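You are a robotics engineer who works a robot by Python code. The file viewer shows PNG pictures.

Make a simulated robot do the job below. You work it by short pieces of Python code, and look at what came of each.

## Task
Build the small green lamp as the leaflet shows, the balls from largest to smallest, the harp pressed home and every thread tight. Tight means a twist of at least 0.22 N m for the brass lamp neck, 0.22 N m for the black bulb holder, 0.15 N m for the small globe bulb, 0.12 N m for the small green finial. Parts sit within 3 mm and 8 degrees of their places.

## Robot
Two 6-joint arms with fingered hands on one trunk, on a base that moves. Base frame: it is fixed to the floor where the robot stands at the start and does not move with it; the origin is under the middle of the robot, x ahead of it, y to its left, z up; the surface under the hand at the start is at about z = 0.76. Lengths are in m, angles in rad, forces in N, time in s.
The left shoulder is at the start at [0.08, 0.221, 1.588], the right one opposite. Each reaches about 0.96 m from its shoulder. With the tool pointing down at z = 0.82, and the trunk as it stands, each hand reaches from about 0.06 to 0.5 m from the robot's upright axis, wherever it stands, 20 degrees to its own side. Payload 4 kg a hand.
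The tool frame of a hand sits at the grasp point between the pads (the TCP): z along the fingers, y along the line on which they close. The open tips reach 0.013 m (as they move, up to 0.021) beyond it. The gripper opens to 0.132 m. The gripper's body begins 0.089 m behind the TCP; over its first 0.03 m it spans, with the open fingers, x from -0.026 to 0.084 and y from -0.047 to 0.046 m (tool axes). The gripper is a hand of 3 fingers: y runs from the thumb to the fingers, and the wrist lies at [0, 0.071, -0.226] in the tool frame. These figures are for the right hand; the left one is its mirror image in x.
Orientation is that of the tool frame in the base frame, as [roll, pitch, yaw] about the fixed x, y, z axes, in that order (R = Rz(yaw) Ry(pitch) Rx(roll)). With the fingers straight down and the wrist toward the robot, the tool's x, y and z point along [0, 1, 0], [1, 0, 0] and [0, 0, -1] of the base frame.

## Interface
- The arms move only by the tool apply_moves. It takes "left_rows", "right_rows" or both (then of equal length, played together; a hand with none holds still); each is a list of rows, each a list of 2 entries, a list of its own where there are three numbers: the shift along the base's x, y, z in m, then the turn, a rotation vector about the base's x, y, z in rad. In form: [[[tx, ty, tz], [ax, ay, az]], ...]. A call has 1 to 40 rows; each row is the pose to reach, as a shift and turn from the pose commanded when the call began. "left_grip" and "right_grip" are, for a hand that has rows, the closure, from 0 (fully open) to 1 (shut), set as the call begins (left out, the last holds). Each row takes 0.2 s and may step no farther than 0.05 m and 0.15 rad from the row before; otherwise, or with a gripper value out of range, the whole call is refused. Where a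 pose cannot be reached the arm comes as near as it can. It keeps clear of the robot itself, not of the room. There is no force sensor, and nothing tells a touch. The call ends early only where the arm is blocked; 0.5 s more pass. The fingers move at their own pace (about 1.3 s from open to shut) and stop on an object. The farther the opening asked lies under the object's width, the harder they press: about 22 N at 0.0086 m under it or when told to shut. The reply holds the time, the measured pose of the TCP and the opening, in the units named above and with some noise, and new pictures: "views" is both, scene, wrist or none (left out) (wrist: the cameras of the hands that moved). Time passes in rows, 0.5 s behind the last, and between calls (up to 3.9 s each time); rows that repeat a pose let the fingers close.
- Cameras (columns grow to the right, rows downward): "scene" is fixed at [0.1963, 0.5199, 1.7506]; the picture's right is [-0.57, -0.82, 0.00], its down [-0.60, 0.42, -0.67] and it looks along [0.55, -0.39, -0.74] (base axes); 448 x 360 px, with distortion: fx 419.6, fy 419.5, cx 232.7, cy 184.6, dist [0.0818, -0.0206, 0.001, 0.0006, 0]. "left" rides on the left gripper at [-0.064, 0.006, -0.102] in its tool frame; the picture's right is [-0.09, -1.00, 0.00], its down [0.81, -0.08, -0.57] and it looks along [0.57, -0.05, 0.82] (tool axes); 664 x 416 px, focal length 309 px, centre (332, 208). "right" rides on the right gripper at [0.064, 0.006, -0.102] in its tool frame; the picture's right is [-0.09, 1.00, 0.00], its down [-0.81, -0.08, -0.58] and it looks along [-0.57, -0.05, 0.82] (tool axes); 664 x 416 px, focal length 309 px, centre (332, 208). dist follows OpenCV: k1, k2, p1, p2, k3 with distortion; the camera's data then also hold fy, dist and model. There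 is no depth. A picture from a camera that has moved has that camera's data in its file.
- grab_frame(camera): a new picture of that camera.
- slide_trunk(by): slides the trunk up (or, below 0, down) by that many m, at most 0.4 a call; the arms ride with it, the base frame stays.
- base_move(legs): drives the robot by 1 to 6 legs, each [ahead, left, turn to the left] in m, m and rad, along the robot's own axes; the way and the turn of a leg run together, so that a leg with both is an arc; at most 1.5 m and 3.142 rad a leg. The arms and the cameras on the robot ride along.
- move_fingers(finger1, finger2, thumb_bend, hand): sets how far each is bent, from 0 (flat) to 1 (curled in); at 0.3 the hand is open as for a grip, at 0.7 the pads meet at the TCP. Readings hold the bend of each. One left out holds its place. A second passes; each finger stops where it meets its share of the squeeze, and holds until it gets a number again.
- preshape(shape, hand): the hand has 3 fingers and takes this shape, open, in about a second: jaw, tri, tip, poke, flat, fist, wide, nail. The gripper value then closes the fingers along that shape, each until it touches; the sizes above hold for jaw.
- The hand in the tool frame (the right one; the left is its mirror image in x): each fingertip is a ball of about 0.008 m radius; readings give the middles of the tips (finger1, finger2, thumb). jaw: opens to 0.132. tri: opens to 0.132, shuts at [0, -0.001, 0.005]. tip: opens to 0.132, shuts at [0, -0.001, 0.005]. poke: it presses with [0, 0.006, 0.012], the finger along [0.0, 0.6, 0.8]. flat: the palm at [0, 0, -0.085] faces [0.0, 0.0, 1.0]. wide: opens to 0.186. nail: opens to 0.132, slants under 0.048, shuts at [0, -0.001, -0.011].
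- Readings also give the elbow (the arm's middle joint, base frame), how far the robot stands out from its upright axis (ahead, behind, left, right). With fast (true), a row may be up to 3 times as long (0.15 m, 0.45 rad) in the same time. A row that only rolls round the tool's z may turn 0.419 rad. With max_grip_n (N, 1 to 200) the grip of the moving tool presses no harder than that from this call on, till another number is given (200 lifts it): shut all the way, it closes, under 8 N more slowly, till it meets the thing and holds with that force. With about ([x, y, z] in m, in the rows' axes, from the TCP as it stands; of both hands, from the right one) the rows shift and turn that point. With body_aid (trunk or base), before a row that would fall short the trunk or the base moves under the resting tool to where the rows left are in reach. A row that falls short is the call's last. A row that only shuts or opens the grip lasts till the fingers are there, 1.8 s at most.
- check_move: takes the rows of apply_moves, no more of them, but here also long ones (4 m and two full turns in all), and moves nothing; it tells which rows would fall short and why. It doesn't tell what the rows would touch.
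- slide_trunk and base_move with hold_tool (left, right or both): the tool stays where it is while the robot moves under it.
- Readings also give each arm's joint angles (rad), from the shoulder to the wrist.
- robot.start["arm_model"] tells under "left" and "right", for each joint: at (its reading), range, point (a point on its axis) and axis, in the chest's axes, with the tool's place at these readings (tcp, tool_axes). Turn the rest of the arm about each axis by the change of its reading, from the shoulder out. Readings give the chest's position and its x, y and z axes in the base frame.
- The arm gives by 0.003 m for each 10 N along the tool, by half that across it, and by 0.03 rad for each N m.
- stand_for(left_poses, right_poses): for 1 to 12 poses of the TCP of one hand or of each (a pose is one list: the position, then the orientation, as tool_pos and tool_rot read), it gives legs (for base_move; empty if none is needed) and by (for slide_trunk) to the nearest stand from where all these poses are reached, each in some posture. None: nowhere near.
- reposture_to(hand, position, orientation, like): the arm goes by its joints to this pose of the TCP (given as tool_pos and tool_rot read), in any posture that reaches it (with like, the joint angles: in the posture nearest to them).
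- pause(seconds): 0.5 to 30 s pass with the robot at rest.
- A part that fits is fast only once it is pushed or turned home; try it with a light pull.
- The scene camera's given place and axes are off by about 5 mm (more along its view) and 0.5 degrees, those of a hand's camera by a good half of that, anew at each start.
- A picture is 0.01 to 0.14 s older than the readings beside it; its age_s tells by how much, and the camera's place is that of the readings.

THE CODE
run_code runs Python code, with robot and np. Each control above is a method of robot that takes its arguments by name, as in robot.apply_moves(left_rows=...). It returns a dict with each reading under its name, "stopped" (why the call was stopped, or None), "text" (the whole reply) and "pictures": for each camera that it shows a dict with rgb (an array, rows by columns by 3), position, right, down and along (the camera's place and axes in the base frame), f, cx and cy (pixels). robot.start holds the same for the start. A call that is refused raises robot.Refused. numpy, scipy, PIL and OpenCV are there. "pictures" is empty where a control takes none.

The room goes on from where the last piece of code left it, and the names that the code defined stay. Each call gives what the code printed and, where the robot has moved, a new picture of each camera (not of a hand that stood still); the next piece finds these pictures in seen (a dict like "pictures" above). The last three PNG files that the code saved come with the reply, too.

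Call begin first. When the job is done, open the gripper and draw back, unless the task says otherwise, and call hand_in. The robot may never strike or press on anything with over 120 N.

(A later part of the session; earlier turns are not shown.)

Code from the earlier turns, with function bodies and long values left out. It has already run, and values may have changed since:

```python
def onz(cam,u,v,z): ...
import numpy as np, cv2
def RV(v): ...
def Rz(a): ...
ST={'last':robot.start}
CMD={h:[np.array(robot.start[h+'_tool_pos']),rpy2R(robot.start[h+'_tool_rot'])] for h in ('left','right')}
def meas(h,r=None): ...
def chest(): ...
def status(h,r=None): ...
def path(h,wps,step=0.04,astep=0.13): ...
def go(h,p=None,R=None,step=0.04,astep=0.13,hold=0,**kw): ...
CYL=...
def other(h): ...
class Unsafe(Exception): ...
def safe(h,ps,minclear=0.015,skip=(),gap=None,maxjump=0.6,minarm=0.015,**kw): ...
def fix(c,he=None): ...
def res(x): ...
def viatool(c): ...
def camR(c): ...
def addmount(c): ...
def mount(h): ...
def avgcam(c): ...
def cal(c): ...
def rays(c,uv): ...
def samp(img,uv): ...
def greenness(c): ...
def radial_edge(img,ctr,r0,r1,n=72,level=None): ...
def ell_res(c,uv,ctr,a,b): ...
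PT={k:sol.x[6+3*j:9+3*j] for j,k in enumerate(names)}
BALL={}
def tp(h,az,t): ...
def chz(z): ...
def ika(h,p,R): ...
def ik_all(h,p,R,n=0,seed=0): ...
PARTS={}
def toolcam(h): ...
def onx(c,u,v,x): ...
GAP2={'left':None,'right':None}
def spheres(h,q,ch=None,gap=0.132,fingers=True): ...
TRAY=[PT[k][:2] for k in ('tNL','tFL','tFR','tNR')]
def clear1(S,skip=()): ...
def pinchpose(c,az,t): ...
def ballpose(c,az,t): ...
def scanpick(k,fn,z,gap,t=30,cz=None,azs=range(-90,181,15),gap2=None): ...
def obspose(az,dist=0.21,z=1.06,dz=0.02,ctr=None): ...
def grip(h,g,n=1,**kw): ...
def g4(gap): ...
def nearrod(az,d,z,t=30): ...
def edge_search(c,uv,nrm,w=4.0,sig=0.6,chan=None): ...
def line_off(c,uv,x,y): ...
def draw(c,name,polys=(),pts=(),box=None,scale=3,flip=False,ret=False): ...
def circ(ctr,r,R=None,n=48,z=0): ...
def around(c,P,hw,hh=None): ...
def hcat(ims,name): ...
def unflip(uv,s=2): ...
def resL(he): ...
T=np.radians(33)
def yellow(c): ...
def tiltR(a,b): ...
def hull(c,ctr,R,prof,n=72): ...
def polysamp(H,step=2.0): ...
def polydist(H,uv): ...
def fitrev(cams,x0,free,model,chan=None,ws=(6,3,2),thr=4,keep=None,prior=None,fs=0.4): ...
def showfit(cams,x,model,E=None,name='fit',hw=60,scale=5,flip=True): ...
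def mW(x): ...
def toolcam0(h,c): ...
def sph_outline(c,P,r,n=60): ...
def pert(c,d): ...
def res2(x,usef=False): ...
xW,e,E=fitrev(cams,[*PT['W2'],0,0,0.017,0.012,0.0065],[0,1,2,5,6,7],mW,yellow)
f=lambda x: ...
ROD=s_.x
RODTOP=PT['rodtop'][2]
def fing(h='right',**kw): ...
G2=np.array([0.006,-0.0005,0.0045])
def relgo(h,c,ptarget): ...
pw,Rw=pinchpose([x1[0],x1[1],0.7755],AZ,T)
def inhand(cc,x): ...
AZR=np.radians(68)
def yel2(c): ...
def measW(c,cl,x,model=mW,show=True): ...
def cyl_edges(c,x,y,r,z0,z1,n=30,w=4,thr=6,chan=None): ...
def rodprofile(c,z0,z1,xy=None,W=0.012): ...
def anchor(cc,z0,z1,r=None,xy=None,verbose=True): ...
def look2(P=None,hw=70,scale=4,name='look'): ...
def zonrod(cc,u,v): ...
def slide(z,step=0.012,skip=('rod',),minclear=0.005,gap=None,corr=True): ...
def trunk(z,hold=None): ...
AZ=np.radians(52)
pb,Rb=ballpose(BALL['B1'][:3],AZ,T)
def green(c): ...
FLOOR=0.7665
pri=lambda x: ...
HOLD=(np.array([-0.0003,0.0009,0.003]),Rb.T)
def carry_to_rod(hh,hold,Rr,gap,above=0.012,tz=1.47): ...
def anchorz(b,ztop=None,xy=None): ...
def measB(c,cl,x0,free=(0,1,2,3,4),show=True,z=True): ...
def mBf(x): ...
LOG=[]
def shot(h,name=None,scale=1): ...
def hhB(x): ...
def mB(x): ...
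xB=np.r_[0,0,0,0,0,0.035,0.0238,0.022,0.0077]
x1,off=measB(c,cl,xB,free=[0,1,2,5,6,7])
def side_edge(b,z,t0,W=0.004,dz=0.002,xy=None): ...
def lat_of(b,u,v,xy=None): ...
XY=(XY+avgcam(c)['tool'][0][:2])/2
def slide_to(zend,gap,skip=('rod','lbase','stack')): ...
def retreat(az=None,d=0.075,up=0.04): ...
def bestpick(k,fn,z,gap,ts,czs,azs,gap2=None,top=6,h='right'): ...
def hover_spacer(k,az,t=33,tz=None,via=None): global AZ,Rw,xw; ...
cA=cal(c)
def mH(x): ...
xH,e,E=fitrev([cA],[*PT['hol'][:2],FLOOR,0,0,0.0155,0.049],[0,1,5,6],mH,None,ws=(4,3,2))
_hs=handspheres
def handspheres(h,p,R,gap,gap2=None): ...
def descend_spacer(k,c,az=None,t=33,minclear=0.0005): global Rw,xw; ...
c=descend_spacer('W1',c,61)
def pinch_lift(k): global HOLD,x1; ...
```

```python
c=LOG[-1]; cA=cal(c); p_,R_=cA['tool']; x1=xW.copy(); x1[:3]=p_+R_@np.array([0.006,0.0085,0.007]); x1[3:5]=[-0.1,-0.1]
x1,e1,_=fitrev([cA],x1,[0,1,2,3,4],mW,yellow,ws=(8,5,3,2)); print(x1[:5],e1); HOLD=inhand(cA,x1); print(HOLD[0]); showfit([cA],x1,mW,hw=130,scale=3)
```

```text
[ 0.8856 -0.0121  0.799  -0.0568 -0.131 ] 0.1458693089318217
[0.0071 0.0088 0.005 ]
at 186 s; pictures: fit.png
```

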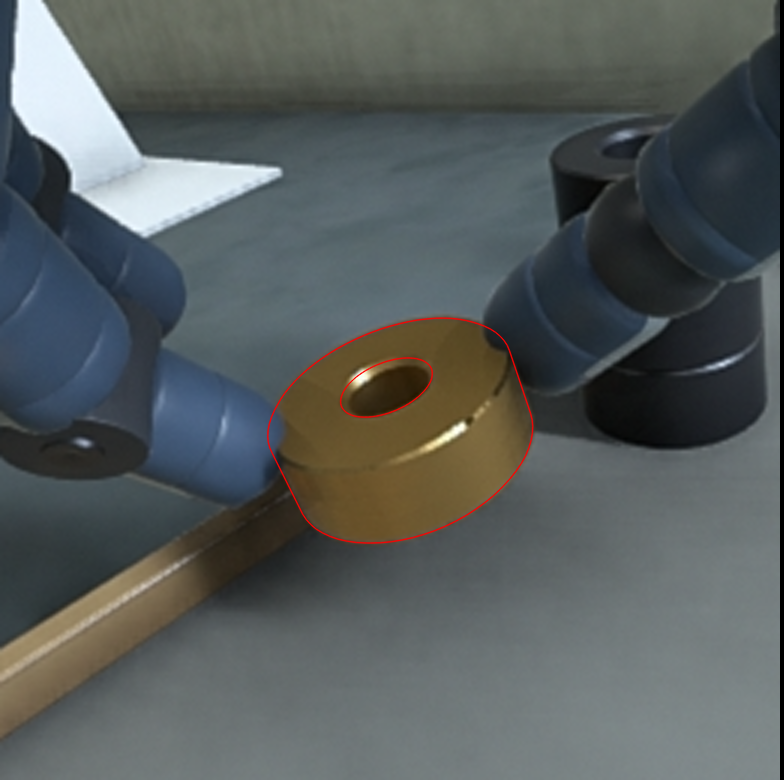

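```python
Rl=Rz(np.radians(16))@RV([-x1[3],-x1[4],0])@CMD['right'][1]
pd=np.array([0.835,-0.036,0.7785+0.0008])-Rl@HOLD[0]
off=CMD['right'][0]-avgcam(c)['tool'][0]
safe('right',path('right',[(CMD['right'][0]+[-0.02,-0.005,0.012],None,0.01),(pd+off+[0,0,0.025],Rl,0.015),(pd+off+[0,0,0.006],Rl,0.008),(pd+off,Rl,0.002)]),skip=('floor',),gap=0.034,minclear=0.001); status('right')
fing(finger1=0.54,thumb_bend=0.58)
go('right',CMD['right'][0]+[0,0,0.03],step=0.01)
PARTS['W1']=[0.835,-0.036,0.017,0.7785]
AZ=np.radians(77); pw,Rw=pinchpose([0.835,-0.036,0.7788],AZ,T); go('right',pw+[0,0,0.05],Rw,step=0.02)
fing(finger1=0.585,thumb_bend=0.585,finger2=0.52); GAP2['right']=0.06
c=shot('right'); cA=cal(c); x=xW.copy(); x[:3]=[0.835,-0.036,0.7785]; x[3:5]=0
xw,e,_=fitrev([cA],x,[0,1],mW,yellow,ws=(8,5,3,2)); print(xw[:3],e); showfit([cA],xw,mW,hw=130,scale=3)
```

```text
chk right n=12 ikerr 0.0000 margin 0.84 jump 0.17 clear 0.011 ('thj2', 'table', 11) arms 0.234 ('fore', 'other-f2nailtip', 2) qend [-0.16  0.4   1.11 -0.01 -0.89 -2.16]
right t 189.1 pos [ 0.8458 -0.0373  0.7852] err [0.9 0.2 0.5] rerr [-0.001  0.002  0.004] gap 0.0307 q [-0.161, 0.387, 0.0, 1.133, -0.009, -0.895, -2.166] stop None
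{'finger1': 0.54, 'thumb_bend': 0.58} [[0.0117, 0.0325, 0.0078], [-0.0121, 0.0434, 0.0045], [-0.0001, -0.0279, 0.0029]] [0.55, 0.48, 0.57] 0.0461 None
{'finger1': 0.585, 'thumb_bend': 0.585, 'finger2': 0.52} [[0.012, 0.0279, 0.005], [-0.011, 0.0378, 0.0047], [0.0005, -0.0288, 0.0044]] [0.58, 0.52, 0.58] 0.0431 None
[ 0.8338 -0.037   0.7785] 0.3103740717134542
at 194 s; pictures: scene, right, fit.png
```

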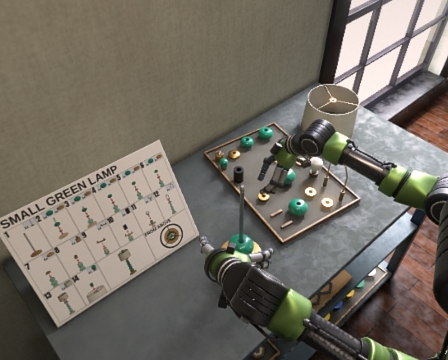

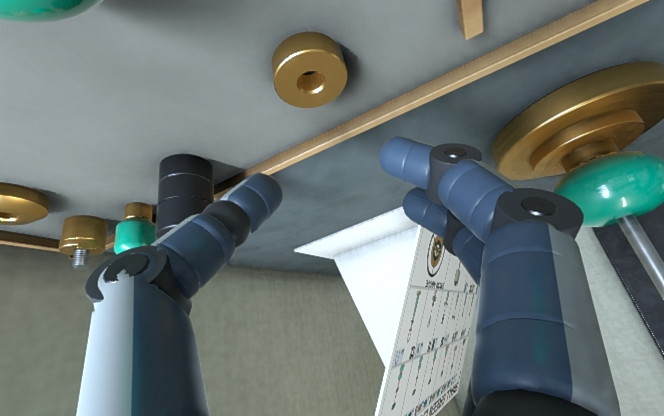

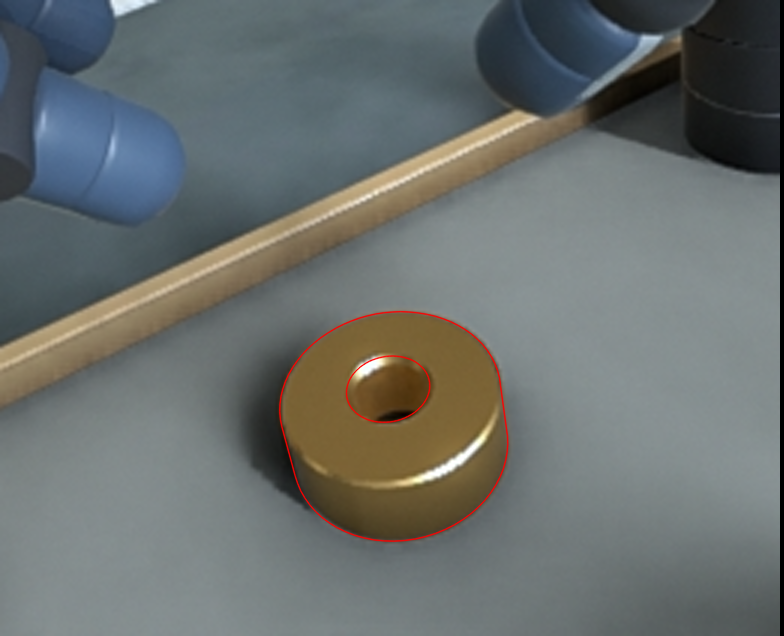

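```python
def descend_spacer(k,c,az=None,t=33,minclear=0.0005,zc=0.7796):
    global xw,Rw
    az=AZ if az is None else np.radians(az)
    pw,Rw=pinchpose([xw[0],xw[1],zc],az,np.radians(t)); pc=relgo('right',c,pw)
    safe('right',path('right',[(pc+[0,0,0.045],Rw),(pc+[0,0,0.012],None,0.012)]),skip=(k,'floor'),gap=0.0414,minclear=minclear)
    c=shot('right'); cA=cal(c); xw,e,_=fitrev([cA],xw,[0,1],mW,yellow); print(k,xw[:3],e)
    pw,Rw=pinchpose([xw[0],xw[1],zc],az,np.radians(t)); pc2=relgo('right',c,pw); print('corr',(pc2-pc)*1000); pc=(pc+2*pc2)/3
    safe('right',path('right',[(pc,None,0.004)]),skip=(k,'floor'),gap=0.0414,minclear=minclear); status('right')
    c=shot('right'); cA=cal(c); x1,e,_=fitrev([cA],xw,[0,1,2],mW,yellow); p_,R_=cA['tool']; print('spacer top - pinch centre',(x1[:3]-(p_+R_@G2))*1000,e)
    return c
def pinch_lift(k):
    global HOLD,x1
    r=fing(finger1=0.605,thumb_bend=0.605)
    if r['right_fingertips'][0][1]>0.0262 or r['right_fingertips'][2][1]<-0.0275:
        go('right',CMD['right'][0]+[0,0,0.0008],hold=1); r=fing(finger1=0.607,thumb_bend=0.607)
    r=fing(finger1=0.66,thumb_bend=0.66)
    go('right',CMD['right'][0]+[0,0,0.02],step=0.005); status('right'); ft=np.array(ST['last']['right_fingertips']); print(ft)
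    c=shot('right'); cA=cal(c); p_,R_=cA['tool']; x1=xW.copy(); x1[:3]=p_+R_@((ft[0]+ft[2])/2); x1[3:5]=0
    x1,e1,_=fitrev([cA],x1,[0,1,2,3,4],mW,yellow,ws=(8,5,3,2)); print(x1[:5],e1)
    HOLD=inhand(cA,x1); print('hold',HOLD[0]); showfit([cA],x1,mW,hw=130,scale=3); PARTS.pop(k,None)
c=descend_spacer('W1',c); pinch_lift('W1')
```

```text
chk right n=4 ikerr 0.0000 margin 0.88 jump 0.04 clear 0.022 ('f2nailtip', 'rim0', 3) arms 0.259 ('fore', 'other-f2nailtip', 3) qend [-0.2   0.28  1.3  -0.11 -0.83 -2.1 ]
W1 [ 0.8339 -0.0371  0.7785] 0.25659370257517367
corr [ 0.558  -0.4258  0.3006]
chk right n=3 ikerr 0.0000 margin 0.90 jump 0.03 clear 0.013 ('f2nailtip', 'rim0', 2) arms 0.259 ('fore', 'other-f2nailtip', 2) qend [-0.2   0.29  1.25 -0.11 -0.79 -2.1 ]
right t 196.0 pos [ 0.8345 -0.0336  0.7877] err [-0.3  1.4  0.5] rerr [-0.005  0.001  0.002] gap 0.0431 q [-0.201, 0.281, 0.0, 1.271, -0.117, -0.799, -2.101] stop None
spacer top - pinch centre [ 0.8064 -0.1795 -1.3755] 0.23790759130150718
{'finger1': 0.605, 'thumb_bend': 0.605} [[0.0114, 0.0248, 0.0049], [-0.011, 0.0378, 0.0047], [-0.0005, -0.0263, 0.0039]] [0.6, 0.52, 0.59] 0.0372 None
{'finger1': 0.66, 'thumb_bend': 0.66} [[0.0125, 0.026, 0.0069], [-0.011, 0.0378, 0.0047], [0.0002, -0.0186, 0.0051]] [0.58, 0.52, 0.65] 0.0313 None
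right t 199.4 pos [ 0.8358 -0.0344  0.8059] err [ 1.   0.6 -1.3] rerr [-0.005  0.001  0.002] gap 0.0313 q [-0.201, 0.276, 0.0, 1.335, -0.11, -0.859, -2.11] stop None
[[ 0.012   0.0272  0.0076]
 [-0.011   0.0378  0.0047]
 [-0.0012 -0.0172  0.0042]]
[ 0.8292 -0.0335  0.7978  0.0001 -0.0834] 0.1671687669601738
hold [0.007  0.0056 0.0063]
at 199 s; pictures: scene, right, fit.png
```

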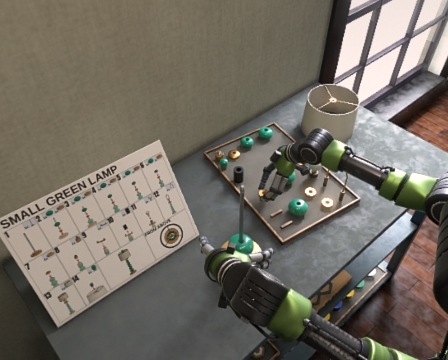

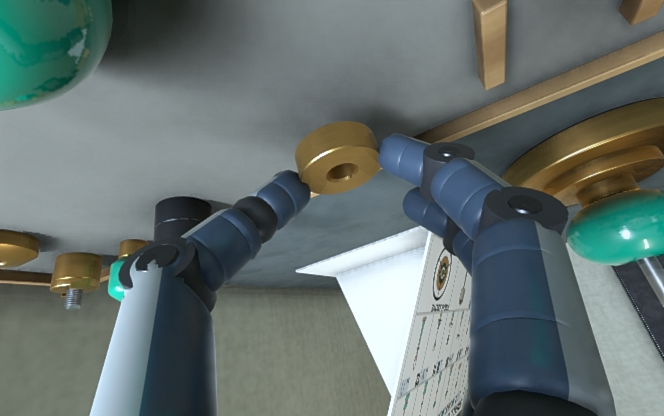

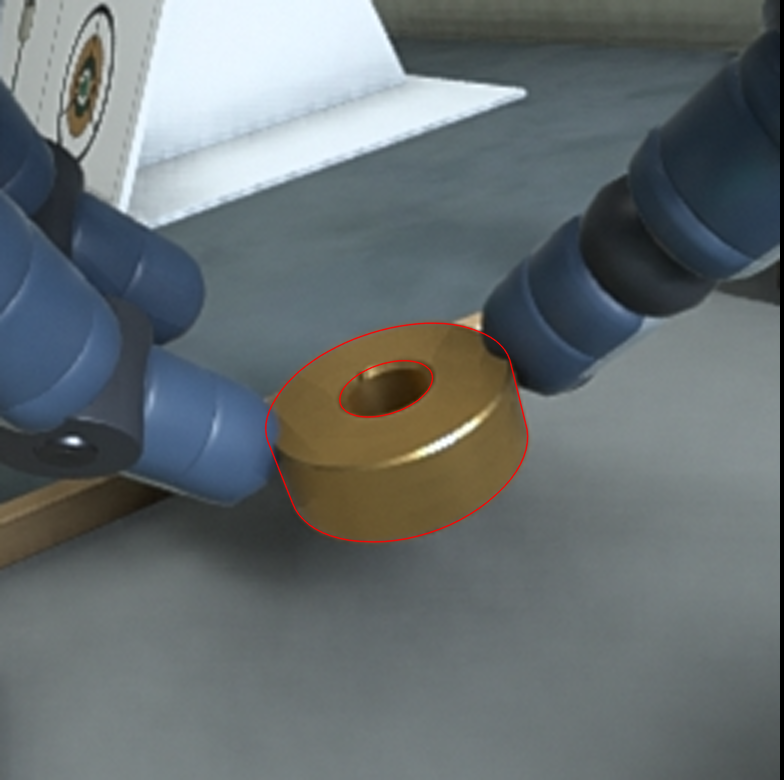

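```python
def level(R,az_from,az_to,x): return Rz(az_to-az_from)@RV([-x[3],-x[4],0])@R
Rr=level(CMD['right'][1],AZ,AZR,x1)
carry_to_rod(0.012,HOLD[0],Rr,0.034)
print(ST['last']['right_fingertips'])
def measW(c,cl,x,model=mW,show=True,hb=0.012):
    a=anchor(cal(c),RODTOP-0.05,RODTOP-0.02); b=anchorz(anchor(cal(cl),RODTOP-0.045,RODTOP-0.018))
    p_,R_=a['tool']; x=x.copy(); x[:3]=p_+R_@HOLD[0]; x[3:5]=0
    xr,e,_=fitrev([a],x,[0,1,2,3,4],model,None,ws=(4,3,2)); print('  right only',(xr[:3]-[ROD[0],ROD[1],RODTOP])*1000,xr[3:5],e)
    u=xr[:3]-a['position']; u/=np.linalg.norm(u)
    # left view: both ends of the part, in its lower half
    r=x[5]; zc=xr[2]-hb*0.75
    e0=side_edge(b,zc,-r,W=0.005,dz=0.0015); e1=side_edge(b,zc,r,W=0.005,dz=0.0015); print('  left edges',e0*1000,e1*1000)
    lat=(e0+e1)/2 if abs(e1-e0-2*r)<0.0012 else e0+r
    w=ROD[:2]-b['position'][:2]; w/=np.linalg.norm(w); v=np.array([w[1],-w[0],0])
    ctr=xr[:3]-tiltR(xr[3],xr[4])[:,2]*hb*0.75
    k=(lat-(ctr-[ROD[0],ROD[1],0])@v)/(u@v); xf=xr.copy(); xf[:3]+=u*k
    off=xf[:3]-tiltR(xf[3],xf[4])[:,2]*hb-[ROD[0],ROD[1],RODTOP]; print('  depth corr %.1f bottom offset mm'%(k*1000),off*1000)
    if show: showfit([a,b],xf,lambda x:(lambda r:(r[0],r[1],r[2][:1]))(model(x)),hw=60,scale=5)
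    return xf,off
c=shot('right'); cl=shot('left'); xf,off=measW(c,cl,xW)
```

```text
chk right n=8 ikerr 0.0000 margin 0.56 jump 0.11 clear 0.039 ('thnailtip', 'table', 0) arms 0.254 ('f2j2', 'other-f2nailtip', 7) qend [-0.26  0.36  1.74 -0.2  -1.45 -1.96]
trunk [0.1814, -0.068, 1.4683] None
chk right n=11 ikerr 0.0000 margin 0.35 jump 0.05 clear 0.023 ('f1tip', 'rod', 10) arms 0.078 ('f2nailtip', 'other-thtip', 10) qend [-0.68  0.38  1.78 -0.43 -1.62 -1.65]
right t 205.9 pos [0.7066 0.1437 1.0903] err [ 0.5 -0.1  0.5] rerr [ 0.001 -0.    -0.003] gap 0.0313 q [-0.681, 0.377, 0.0, 1.799, -0.435, -1.632, -1.648] stop None
[[0.012, 0.0272, 0.0076], [-0.011, 0.0378, 0.0047], [-0.0012, -0.0172, 0.0042]]
  anchor right shift -0.88 width 10.10
  anchor left shift 0.22 width 10.10
  anchor z 0.10
  right only [ 0.5943 -0.4372 24.8997] [ 0.0024 -0.0061] 0.15236014613361704
  left edges -17.000000000000032 17.29999999999997
  depth corr -0.3 bottom offset mm [ 0.5297 -0.6731 13.0777]
at 206 s; pictures: scene, right, left, fit.png
```

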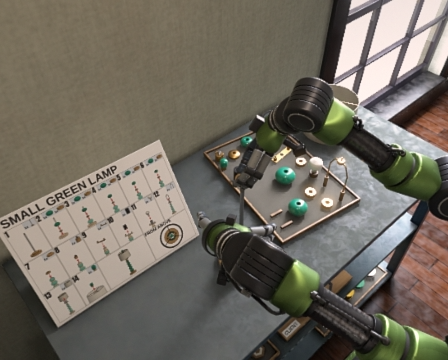

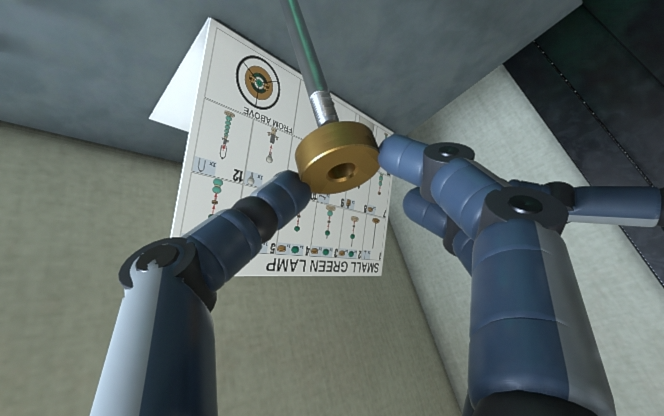

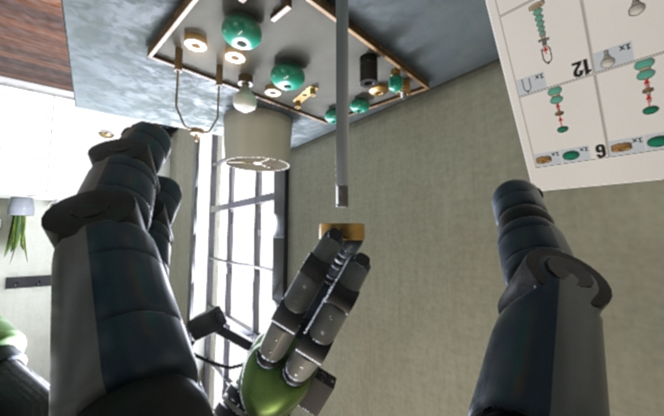

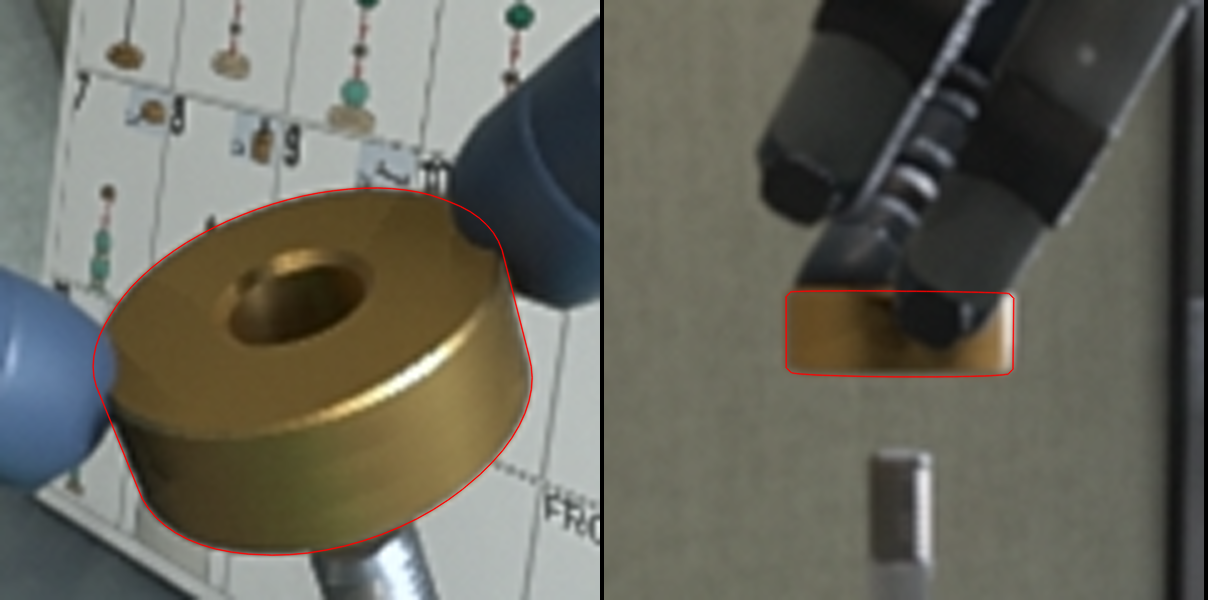

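```python
def align(measf,off,gap_above=0.0035,tol=0.0005,n=3):
    for i in range(n):
        go('right',CMD['right'][0]+[-off[0],-off[1],gap_above-off[2]],step=0.005,hold=1)
        c=shot('right'); cl=shot('left'); xf,off=measf(c,cl)
        if np.hypot(off[0],off[1])<tol: break
    return xf,off,c
def thread_on(c,off,depth=0.018):
    global XY
    XY=avgcam(c)['tool'][0][:2]-off[:2]; e0=avgcam(c)['tool'][0][2]-CMD['right'][0][2]
    go('right',CMD['right'][0]+[-off[0],-off[1],-off[2]-0.005],step=0.002,hold=1); status('right')
    if meas('right')[0][2]-CMD['right'][0][2]>e0+0.0028: raise Unsafe('lag at entry')
    go('right',CMD['right'][0]+[0,0,-0.005],step=0.0025,hold=1); status('right')
    if meas('right')[0][2]-CMD['right'][0][2]>e0+0.0028: raise Unsafe('lag at entry 2')
    go('right',CMD['right'][0]+[0,0,-(depth-0.010)],step=0.004,hold=1); status('right')
    if meas('right')[0][2]-CMD['right'][0][2]>e0+0.0035: raise Unsafe('lag at entry 3')
def setdown(ztcp):
    e0=meas('right')[0][2]-CMD['right'][0][2]
    go('right',CMD['right'][0]+[0,0,ztcp-meas('right')[0][2]],step=0.002,hold=1); status('right')
xf,off,c=align(lambda c,cl:measW(c,cl,xW,show=False),off)
thread_on(c,off)
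STACK=0.8025+0.044
dzh=(CMD['right'][1]@HOLD[0])[2]
slide_to(STACK+0.012-dzh+0.005,0.034); setdown(STACK+0.012-dzh); c=shot('right','a1',2)
```

```text
anchor right shift -0.13 width 9.80
  anchor left shift 0.42 width 9.70
  anchor z 0.40
  right only [ 0.6023  1.0334 14.5995] [ 0.0018 -0.0045] 0.132024740991028
  left edges -17.000000000000032 17.399999999999967
  depth corr -1.7 bottom offset mm [-0.0167 -0.2397  3.4712]
right t 208.2 pos [0.7067 0.1454 1.0727] err [1.1 0.7 1. ] rerr [ 0.001 -0.    -0.003] gap 0.0313 q [-0.682, 0.356, 0.0, 1.773, -0.435, -1.59, -1.625] stop None
right t 209.2 pos [0.7052 0.1462 1.066 ] err [-0.4  1.5 -0.7] rerr [ 0.001 -0.    -0.003] gap 0.0313 q [-0.682, 0.351, 0.0, 1.765, -0.435, -1.576, -1.62] stop None
right t 210.4 pos [0.7054 0.1453 1.0602] err [-0.2  0.6  1.5] rerr [ 0.001 -0.    -0.003] gap 0.0313 q [-0.684, 0.342, 0.0, 1.752, -0.436, -1.557, -1.609] stop None
chk right n=5 ikerr 0.0000 margin 0.48 jump 0.03 clear 0.213 ('thnailtip', 'leaf', 4) arms 0.072 ('f1j1', 'other-f2nailtip', 3) qend [-0.68  0.3   1.65 -0.44 -1.43 -1.56]
right t 211.9 pos [0.7061 0.1458 1.0097] err [-0.3  1.2  1. ] rerr [ 0.001 -0.    -0.003] gap 0.0313 q [-0.682, 0.298, 0.0, 1.662, -0.438, -1.435, -1.553] stop None
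chk right n=5 ikerr 0.0000 margin 0.60 jump 0.03 clear 0.171 ('thnailtip', 'table', 4) arms 0.074 ('f1j1', 'other-f2nailtip', 0) qend [-0.68  0.28  1.54 -0.45 -1.31 -1.5 ]
right t 213.3 pos [0.7071 0.1446 0.9604] err [0.4 0.3 1.2] rerr [ 0.001 -0.    -0.003] gap 0.0309 q [-0.681, 0.272, 0.0, 1.553, -0.449, -1.312, -1.496] stop None
chk right n=5 ikerr 0.0000 margin 0.73 jump 0.04 clear 0.121 ('thnailtip', 'table', 4) arms 0.055 ('fore', 'other-f2nailtip', 4) qend [-0.68  0.27  1.4  -0.47 -1.18 -1.43]
right t 214.8 pos [0.7064 0.1445 0.9091] err [-0.1 -0.2  0.1] rerr [ 0.001 -0.    -0.003] gap 0.0309 q [-0.681, 0.26, 0.0, 1.421, -0.471, -1.185, -1.429] stop None
chk right n=4 ikerr 0.0000 margin 0.85 jump 0.04 clear 0.083 ('thnailtip', 'table', 3) arms 0.043 ('fore', 'other-f2nailtip', 3) qend [-0.68  0.28  1.28 -0.49 -1.08 -1.38]
right t 216.1 pos [0.7064 0.1451 0.8733] err [-0.3 -0.1  2.2] rerr [ 0.001 -0.    -0.003] gap 0.0309 q [-0.681, 0.267, 0.0, 1.304, -0.496, -1.087, -1.372] stop None
right t 217.3 pos [0.7069 0.1459 0.8657] err [0.2 0.7 1.8] rerr [ 0.001 -0.    -0.003] gap 0.0308 q [-0.681, 0.272, 0.0, 1.276, -0.501, -1.066, -1.36] stop None
at 217 s; pictures: scene, right, a1.png
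```

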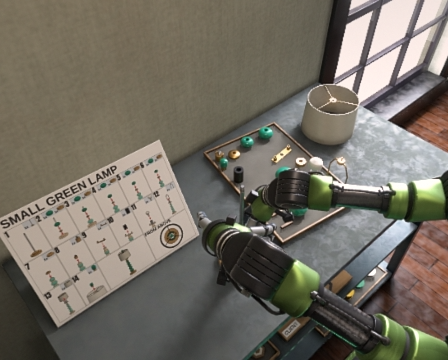

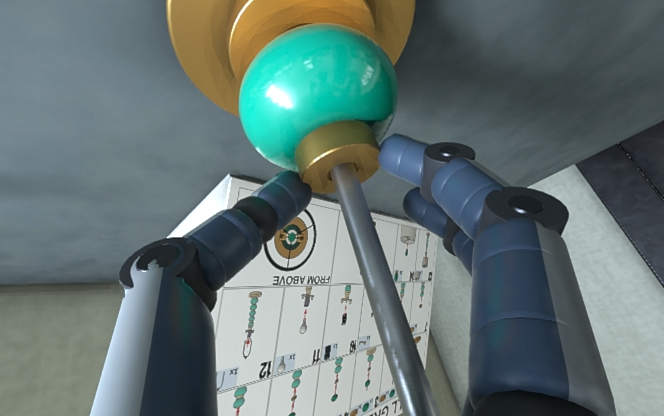

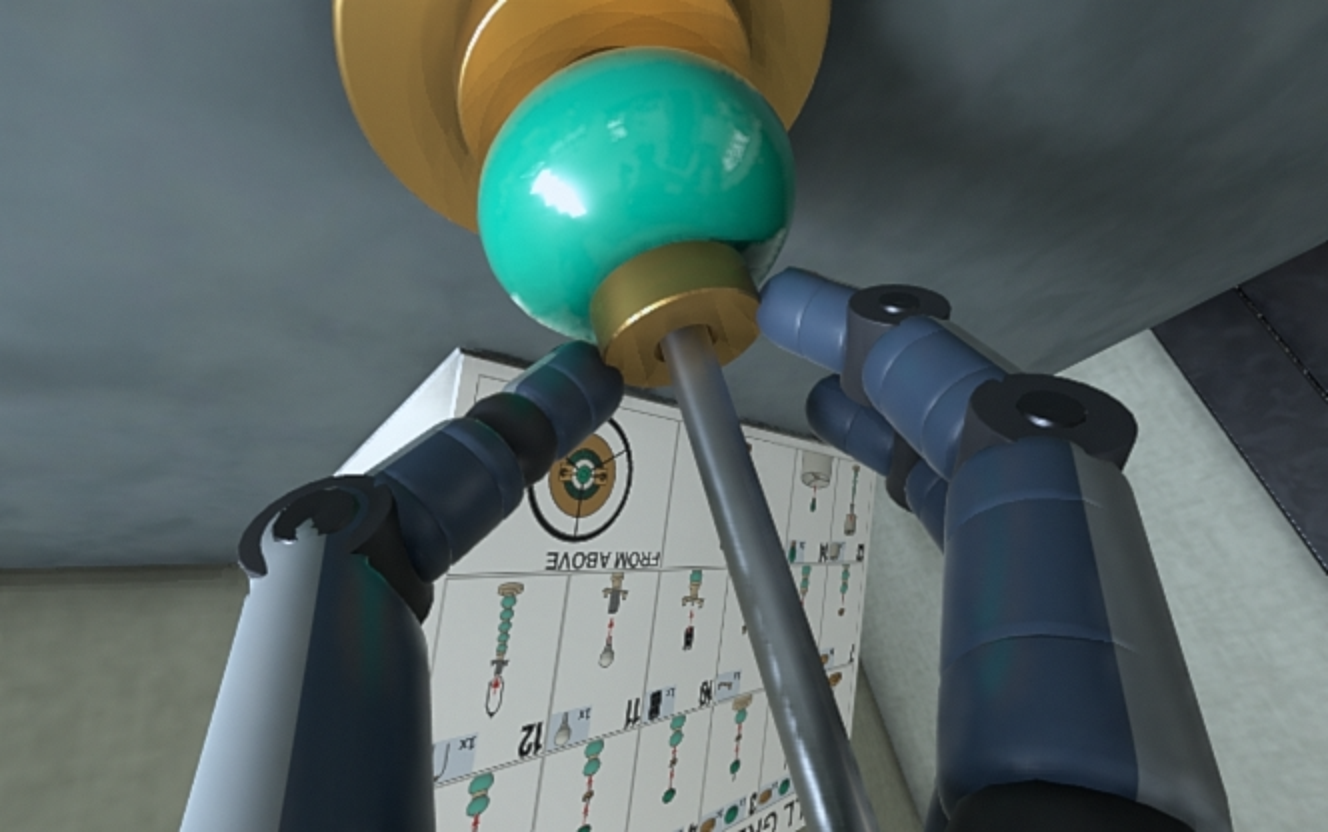

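```python
fing(finger1=0.53,thumb_bend=0.56); retreat(); GAP2['right']=None
STACK+=0.012; CYL['stack2']=[ROD[0],ROD[1],0.017,STACK]
for k in ['B2','B3','B4','B5']: PARTS[k][2]=BALL[k][3]+0.0015
PARTS['bulb'][2]=0.0235
o=bestpick('B2',ballpose,0.787,0.078,[33],[1.47,1.40,1.34],range(-40,130,5),top=10)
```

```text
{'finger1': 0.53, 'thumb_bend': 0.56} [[0.0121, 0.0361, 0.0063], [-0.011, 0.0378, 0.0047], [0.0004, -0.0311, 0.0038]] [0.53, 0.52, 0.56] 0.0536 None
chk right n=7 ikerr 0.0000 margin 0.82 jump 0.09 clear 0.012 ('f2prox', 'rod', 0) arms 0.044 ('fore', 'other-f2nailtip', 0) qend [-0.61  0.08  1.63 -0.43 -1.19 -1.52]
B2
  c17.8 az-35 t33 cam-B3 m0.33 cz1.40 [-0.4  0.7  0.4 -0.7 -1.7 -0.1]
  c17.2 az-30 t33 cam-B3 m0.33 cz1.40 [-0.4  0.6  0.6 -0.8 -1.7 -0.3]
  c16.2 az-25 t33 thj2-bulb m0.36 cz1.40 [-0.4  0.6  0.7 -0.8 -1.7 -0.4]
  c13.9 az-20 t33 thj2-bulb m0.39 cz1.40 [-0.4  0.5  0.8 -0.8 -1.6 -0.5]
  c12.3 az-15 t33 thj2-bulb m0.44 cz1.40 [-0.3  0.5  0.9 -0.9 -1.6 -0.5]
  c11.1 az-10 t33 thj1-bulb m0.50 cz1.40 [-0.3  0.4  1.  -0.9 -1.5 -0.6]
  c8.0 az-5 t33 thj1-bulb m0.59 cz1.47 [-0.3  0.5  0.6 -0.9 -1.3 -0.5]
  c5.7 az0 t33 thj1-bulb m0.68 cz1.47 [-0.3  0.4  0.7 -0.9 -1.2 -0.5]
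  c4.2 az15 t33 thj1-bulb m0.86 cz1.47 [-0.3  0.3  0.9 -0.9 -1.  -0.8]
  c4.2 az5 t33 thj1-bulb m0.76 cz1.47 [-0.3  0.4  0.8 -1.  -1.2 -0.6]
at 220 s; pictures: scene, right
```

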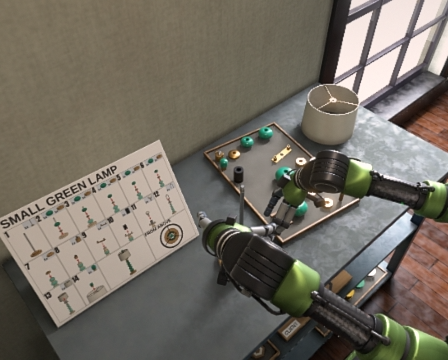

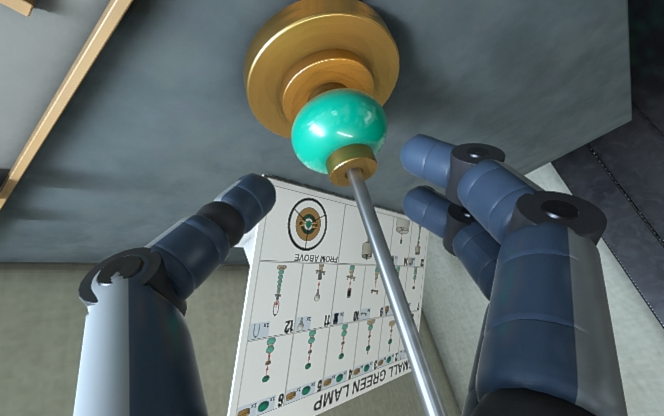

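```python
def hover_ball(k,az,a,tz=None,via=None,h1=0.12,t=33):
    global AZ,Rb,xB
    AZ=np.radians(az); hh=a*0.635; pb,Rb=ballpose([PARTS[k][0],PARTS[k][1],FLOOR+hh],AZ,np.radians(t))
    if via is not None: safe('right',path('right',[(v,R_ if R_ is not None else Rb) for v,R_ in via]))
    grip('right',g4(2*a+0.014),max_grip_n=15)
    if tz is not None and abs(chest()[0][2]-tz)>0.01: trunk(tz)
    safe('right',path('right',[(pb+[0,0,h1],Rb),(pb+[0,0,0.045],Rb,0.025)]),minclear=0.004)
    c=shot('right'); cA=cal(c)
    def mBf(x):
        x=x.copy(); x[7]=x[5]*0.635; x[6]=x[5]*0.70; x[2]=FLOOR+x[7]; return mB(x)
    x=np.r_[PARTS[k][0],PARTS[k][1],0,0,0,a,0,0,0.0077]
    x,e,E=fitrev([cA],x,[0,1,5],mBf,None,ws=(6,4,3,2),thr=2.5); x[7]=x[5]*0.635; x[6]=x[5]*0.70; x[2]=FLOOR+x[7]; xB=x
    print(k,xB,e,'prior',PARTS[k][:2]); showfit([cA],xB,mB,hw=110,scale=4); return c
c=hover_ball('B2',-15,0.0318,tz=1.43,via=[((0.70,0.0,0.98),CMD['right'][1]),((0.78,-0.08,1.0),tp('right',0.5,T))])
```

```text
chk right n=8 ikerr 0.0000 margin 0.58 jump 0.09 clear 0.058 ('f2nailtip', 'rod', 0) arms 0.129 ('f2j1', 'other-f2nailtip', 0) qend [-0.39  0.1   1.84 -0.72 -1.43 -1.43]
trunk [0.1816, -0.0668, 1.4309] None
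chk right n=9 ikerr 0.0000 margin 0.25 jump 0.13 clear 0.013 ('thj2', 'bulb', 8) arms 0.198 ('fore', 'other-f2nailtip', 8) qend [-0.34  0.44  0.99 -0.86 -1.6  -0.58]
B2 [ 0.8579 -0.1395  0.7868  0.      0.      0.032   0.0224  0.0203  0.0077] 0.280870976076514 prior [np.float64(0.859059077052573), np.float64(-0.14147663677520744)]
at 227 s; pictures: scene, right, left, fit.png
```

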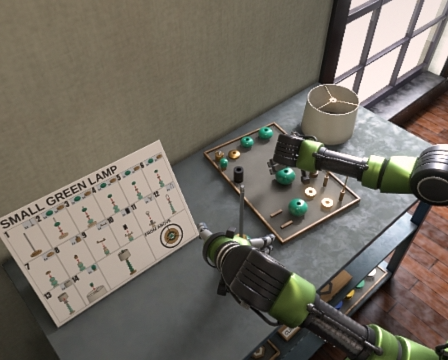

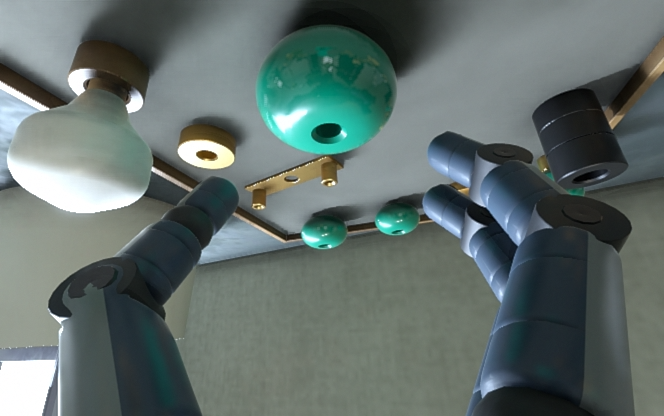

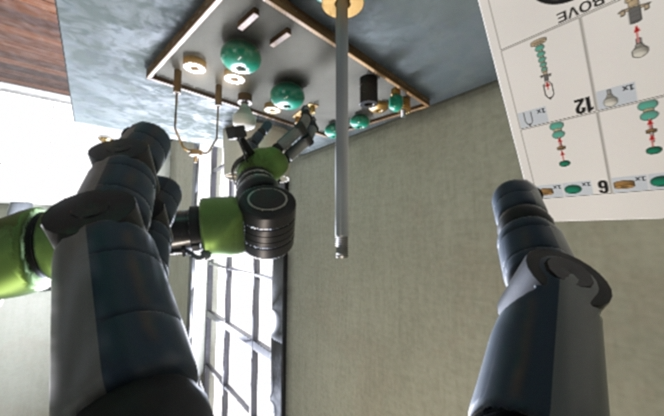

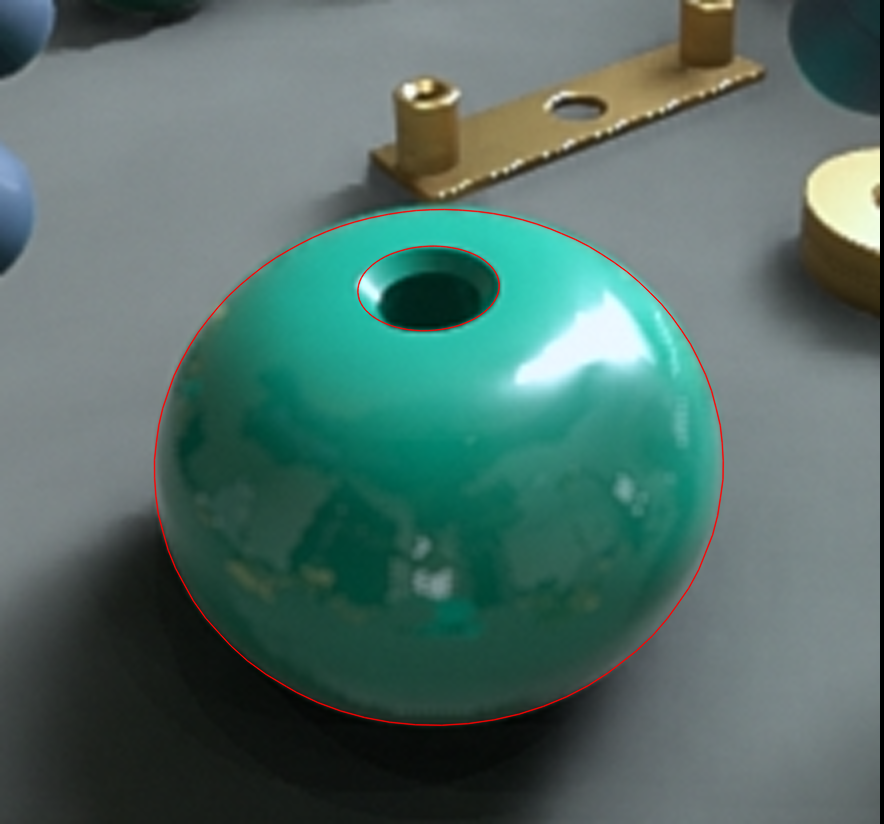

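```python
def grab_ball(k,c,dz=0.0,minclear=0.003):
    global HOLD,x1
    pb=xB[:3]+[0,0,dz]-Rb@np.array([0,0,0.0035]); pc=relgo('right',c,pb)
    safe('right',path('right',[(pc+[0,0,0.008],None,0.01)]),skip=(k,'floor'),minclear=minclear)
    c=shot('right'); cA=cal(c); x1,e,E=fitrev([cA],xB,[0,1,2],mB,None,ws=(4,3,2),thr=2.5); print('near fit',x1[:3],e)
    pb=np.r_[(x1[:2]+xB[:2])/2,(x1[2]+xB[2])/2+dz]-Rb@np.array([0,0,0.0035]); pc2=relgo('right',c,pb); print('corr',(pc2-pc)*1000); pc=(pc+pc2)/2
    safe('right',path('right',[(pc,None,0.004)]),skip=(k,'floor'),minclear=minclear); status('right'); c0=shot('right')
    r=grip('right',g4(2*xB[5]-0.018),n=2,max_grip_n=15); print(r['right_fingertips'],r['right_finger_gap'])
    go('right',CMD['right'][0]+[0,0,0.03],step=0.006); status('right')
    c=shot('right'); cA=cal(c); p_,R_=cA['tool']; x1=xB.copy(); x1[:3]=p_+R_@np.array([0,0.0007,0.003])-[0,0,dz]
    x1,e,E=fitrev([cA],x1,[0,1,2],mB,None,ws=(5,3,2),thr=2.5); HOLD=inhand(cA,x1); print('hold',HOLD[0],e); PARTS.pop(k,None)
    hcat([np.ascontiguousarray(cv2.resize(k_['rgb'][100:275,220:440][::-1,::-1],None,fx=3,fy=3,interpolation=cv2.INTER_CUBIC)) for k_ in (c0,c)],'fit')
grab_ball('B2',c)
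```

```text
chk right n=4 ikerr 0.0000 margin 0.43 jump 0.07 clear 0.013 ('thj2', 'bulb', 0) arms 0.194 ('fore', 'other-f2nailtip', 3) qend [-0.35  0.48  0.81 -0.86 -1.51 -0.47]
near fit [ 0.8588 -0.1403  0.7859] 0.2945743487526329
corr [0.214  0.3533 1.0379]
chk right n=2 ikerr 0.0000 margin 0.51 jump 0.06 clear 0.014 ('thj2', 'bulb', 0) arms 0.194 ('fore', 'other-f2nailtip', 1) qend [-0.35  0.5   0.76 -0.86 -1.49 -0.44]
right t 229.1 pos [ 0.8548 -0.1381  0.7888] err [ 0.1  1.  -0.6] rerr [-0.    -0.003  0.002] gap 0.077 q [-0.349, 0.483, 0.0, 0.785, -0.866, -1.491, -0.445] stop None
[[0.0114, 0.0368, 0.0049], [-0.0127, 0.0368, 0.0046], [0.0002, -0.0356, 0.0038]] 0.0549
right t 231.8 pos [ 0.855  -0.1387  0.819 ] err [ 0.3  0.4 -0.4] rerr [-0.    -0.003  0.002] gap 0.0552 q [-0.351, 0.438, 0.0, 0.953, -0.86, -1.571, -0.536] stop None
hold [-0.0016  0.0016  0.0032] 0.3227725371370296
at 232 s; pictures: scene, right, fit.png
```

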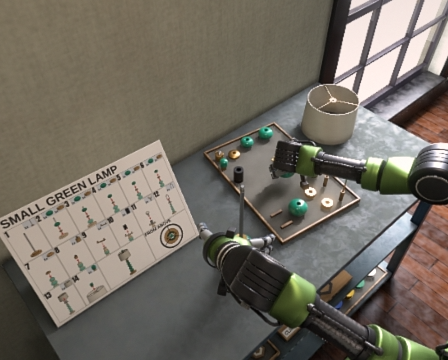

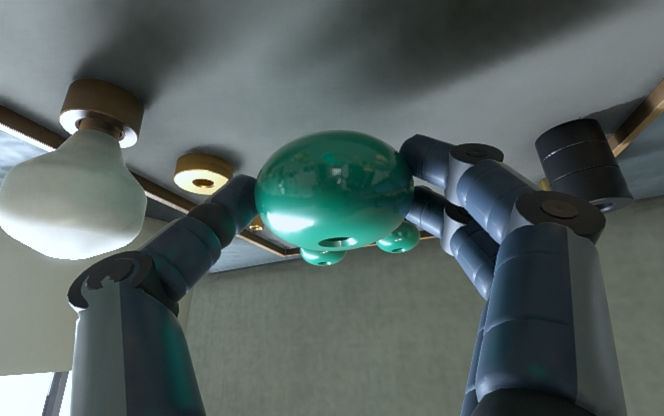

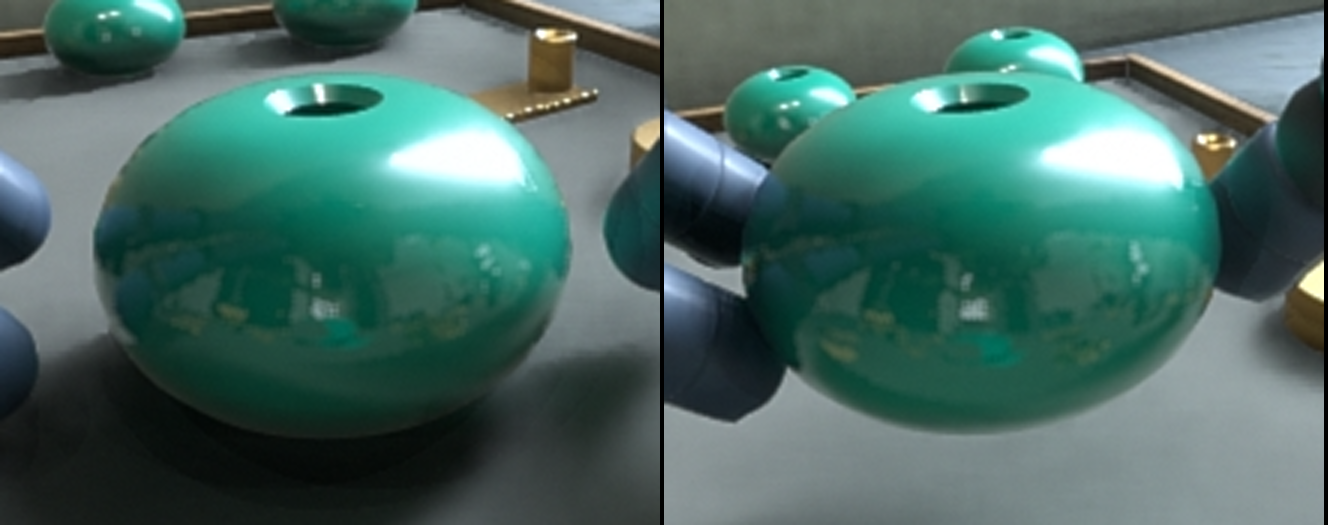

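```python
def measB2(c,cl,show=True):
    a=anchor(cal(c),RODTOP-0.05,RODTOP-0.022); b=anchorz(anchor(cal(cl),RODTOP-0.045,RODTOP-0.018))
    p_,R_=a['tool']; x=xB.copy(); x[:3]=p_+R_@HOLD[0]
    xr,e,E=fitrev([a],x,[0,1,2],mB,None,ws=(4,3,2),thr=2.5); print('  right only',(xr[:3]-[ROD[0],ROD[1],RODTOP+xB[7]])*1000,e)
    u=xr[:3]-a['position']; u/=np.linalg.norm(u)
    e0=side_edge(b,xr[2],-xB[5]-0.0008,W=0.005); lat=e0+xB[5]+0.0007; print('  left edge',e0*1000)
    w=ROD[:2]-b['position'][:2]; w/=np.linalg.norm(w); v=np.array([w[1],-w[0],0])
    k=(lat-(xr[:3]-[ROD[0],ROD[1],0])@v)/(u@v); xf=xr.copy(); xf[:3]+=u*k*0.8
    off=xf[:3]-[ROD[0],ROD[1],RODTOP+xB[7]]; print('  depth corr %.1f bottom offset mm'%(k*1000),off*1000)
    if show: showfit([a,b],xf,mB,hw=90,scale=3.5)
    return xf,off
Rr=tp('right',AZR,T)
safe('right',path('right',[(CMD['right'][0]+[0,0.01,0.04],None,0.015)]),gap=0.057,minclear=0.005)
carry_to_rod(xB[7],HOLD[0],Rr,0.057)
c=shot('right'); cl=shot('left'); xf,off=measB2(c,cl)
```

```text
chk right n=3 ikerr 0.0000 margin 0.34 jump 0.05 clear 0.023 ('thj2', 'bulb', 0) arms 0.191 ('fore', 'other-f2nailtip', 2) qend [-0.36  0.43  1.08 -0.86 -1.66 -0.62]
chk right n=15 ikerr 0.0000 margin 0.26 jump 0.14 clear 0.044 ('thtip', 'bulb', 0) arms 0.192 ('fore', 'other-f2nailtip', 0) qend [-0.26  0.24  1.72 -0.16 -1.1  -2.15]
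trunk [0.1813, -0.0684, 1.4678] None
chk right n=12 ikerr 0.0000 margin 0.55 jump 0.06 clear 0.031 ('f1tip', 'rod', 11) arms 0.076 ('f1j2', 'other-f2tip', 11) qend [-0.71  0.3   1.87 -0.48 -1.42 -1.83]
right t 240.3 pos [0.6996 0.143  1.0945] err [0.8 1.  2.3] rerr [0. 0. 0.] gap 0.055 q [-0.712, 0.293, 0.0, 1.881, -0.485, -1.431, -1.829] stop None
  anchor right shift 1.22 width 9.10
  anchor left shift 0.07 width 10.60
  anchor z 0.40
  right only [ 0.3387  2.0152 13.2801] 0.7038391441080876
  left edge -32.79517825646769
  depth corr -1.9 bottom offset mm [-0.2223  0.7836 13.9015]
at 240 s; pictures: scene, right, left, fit.png
```

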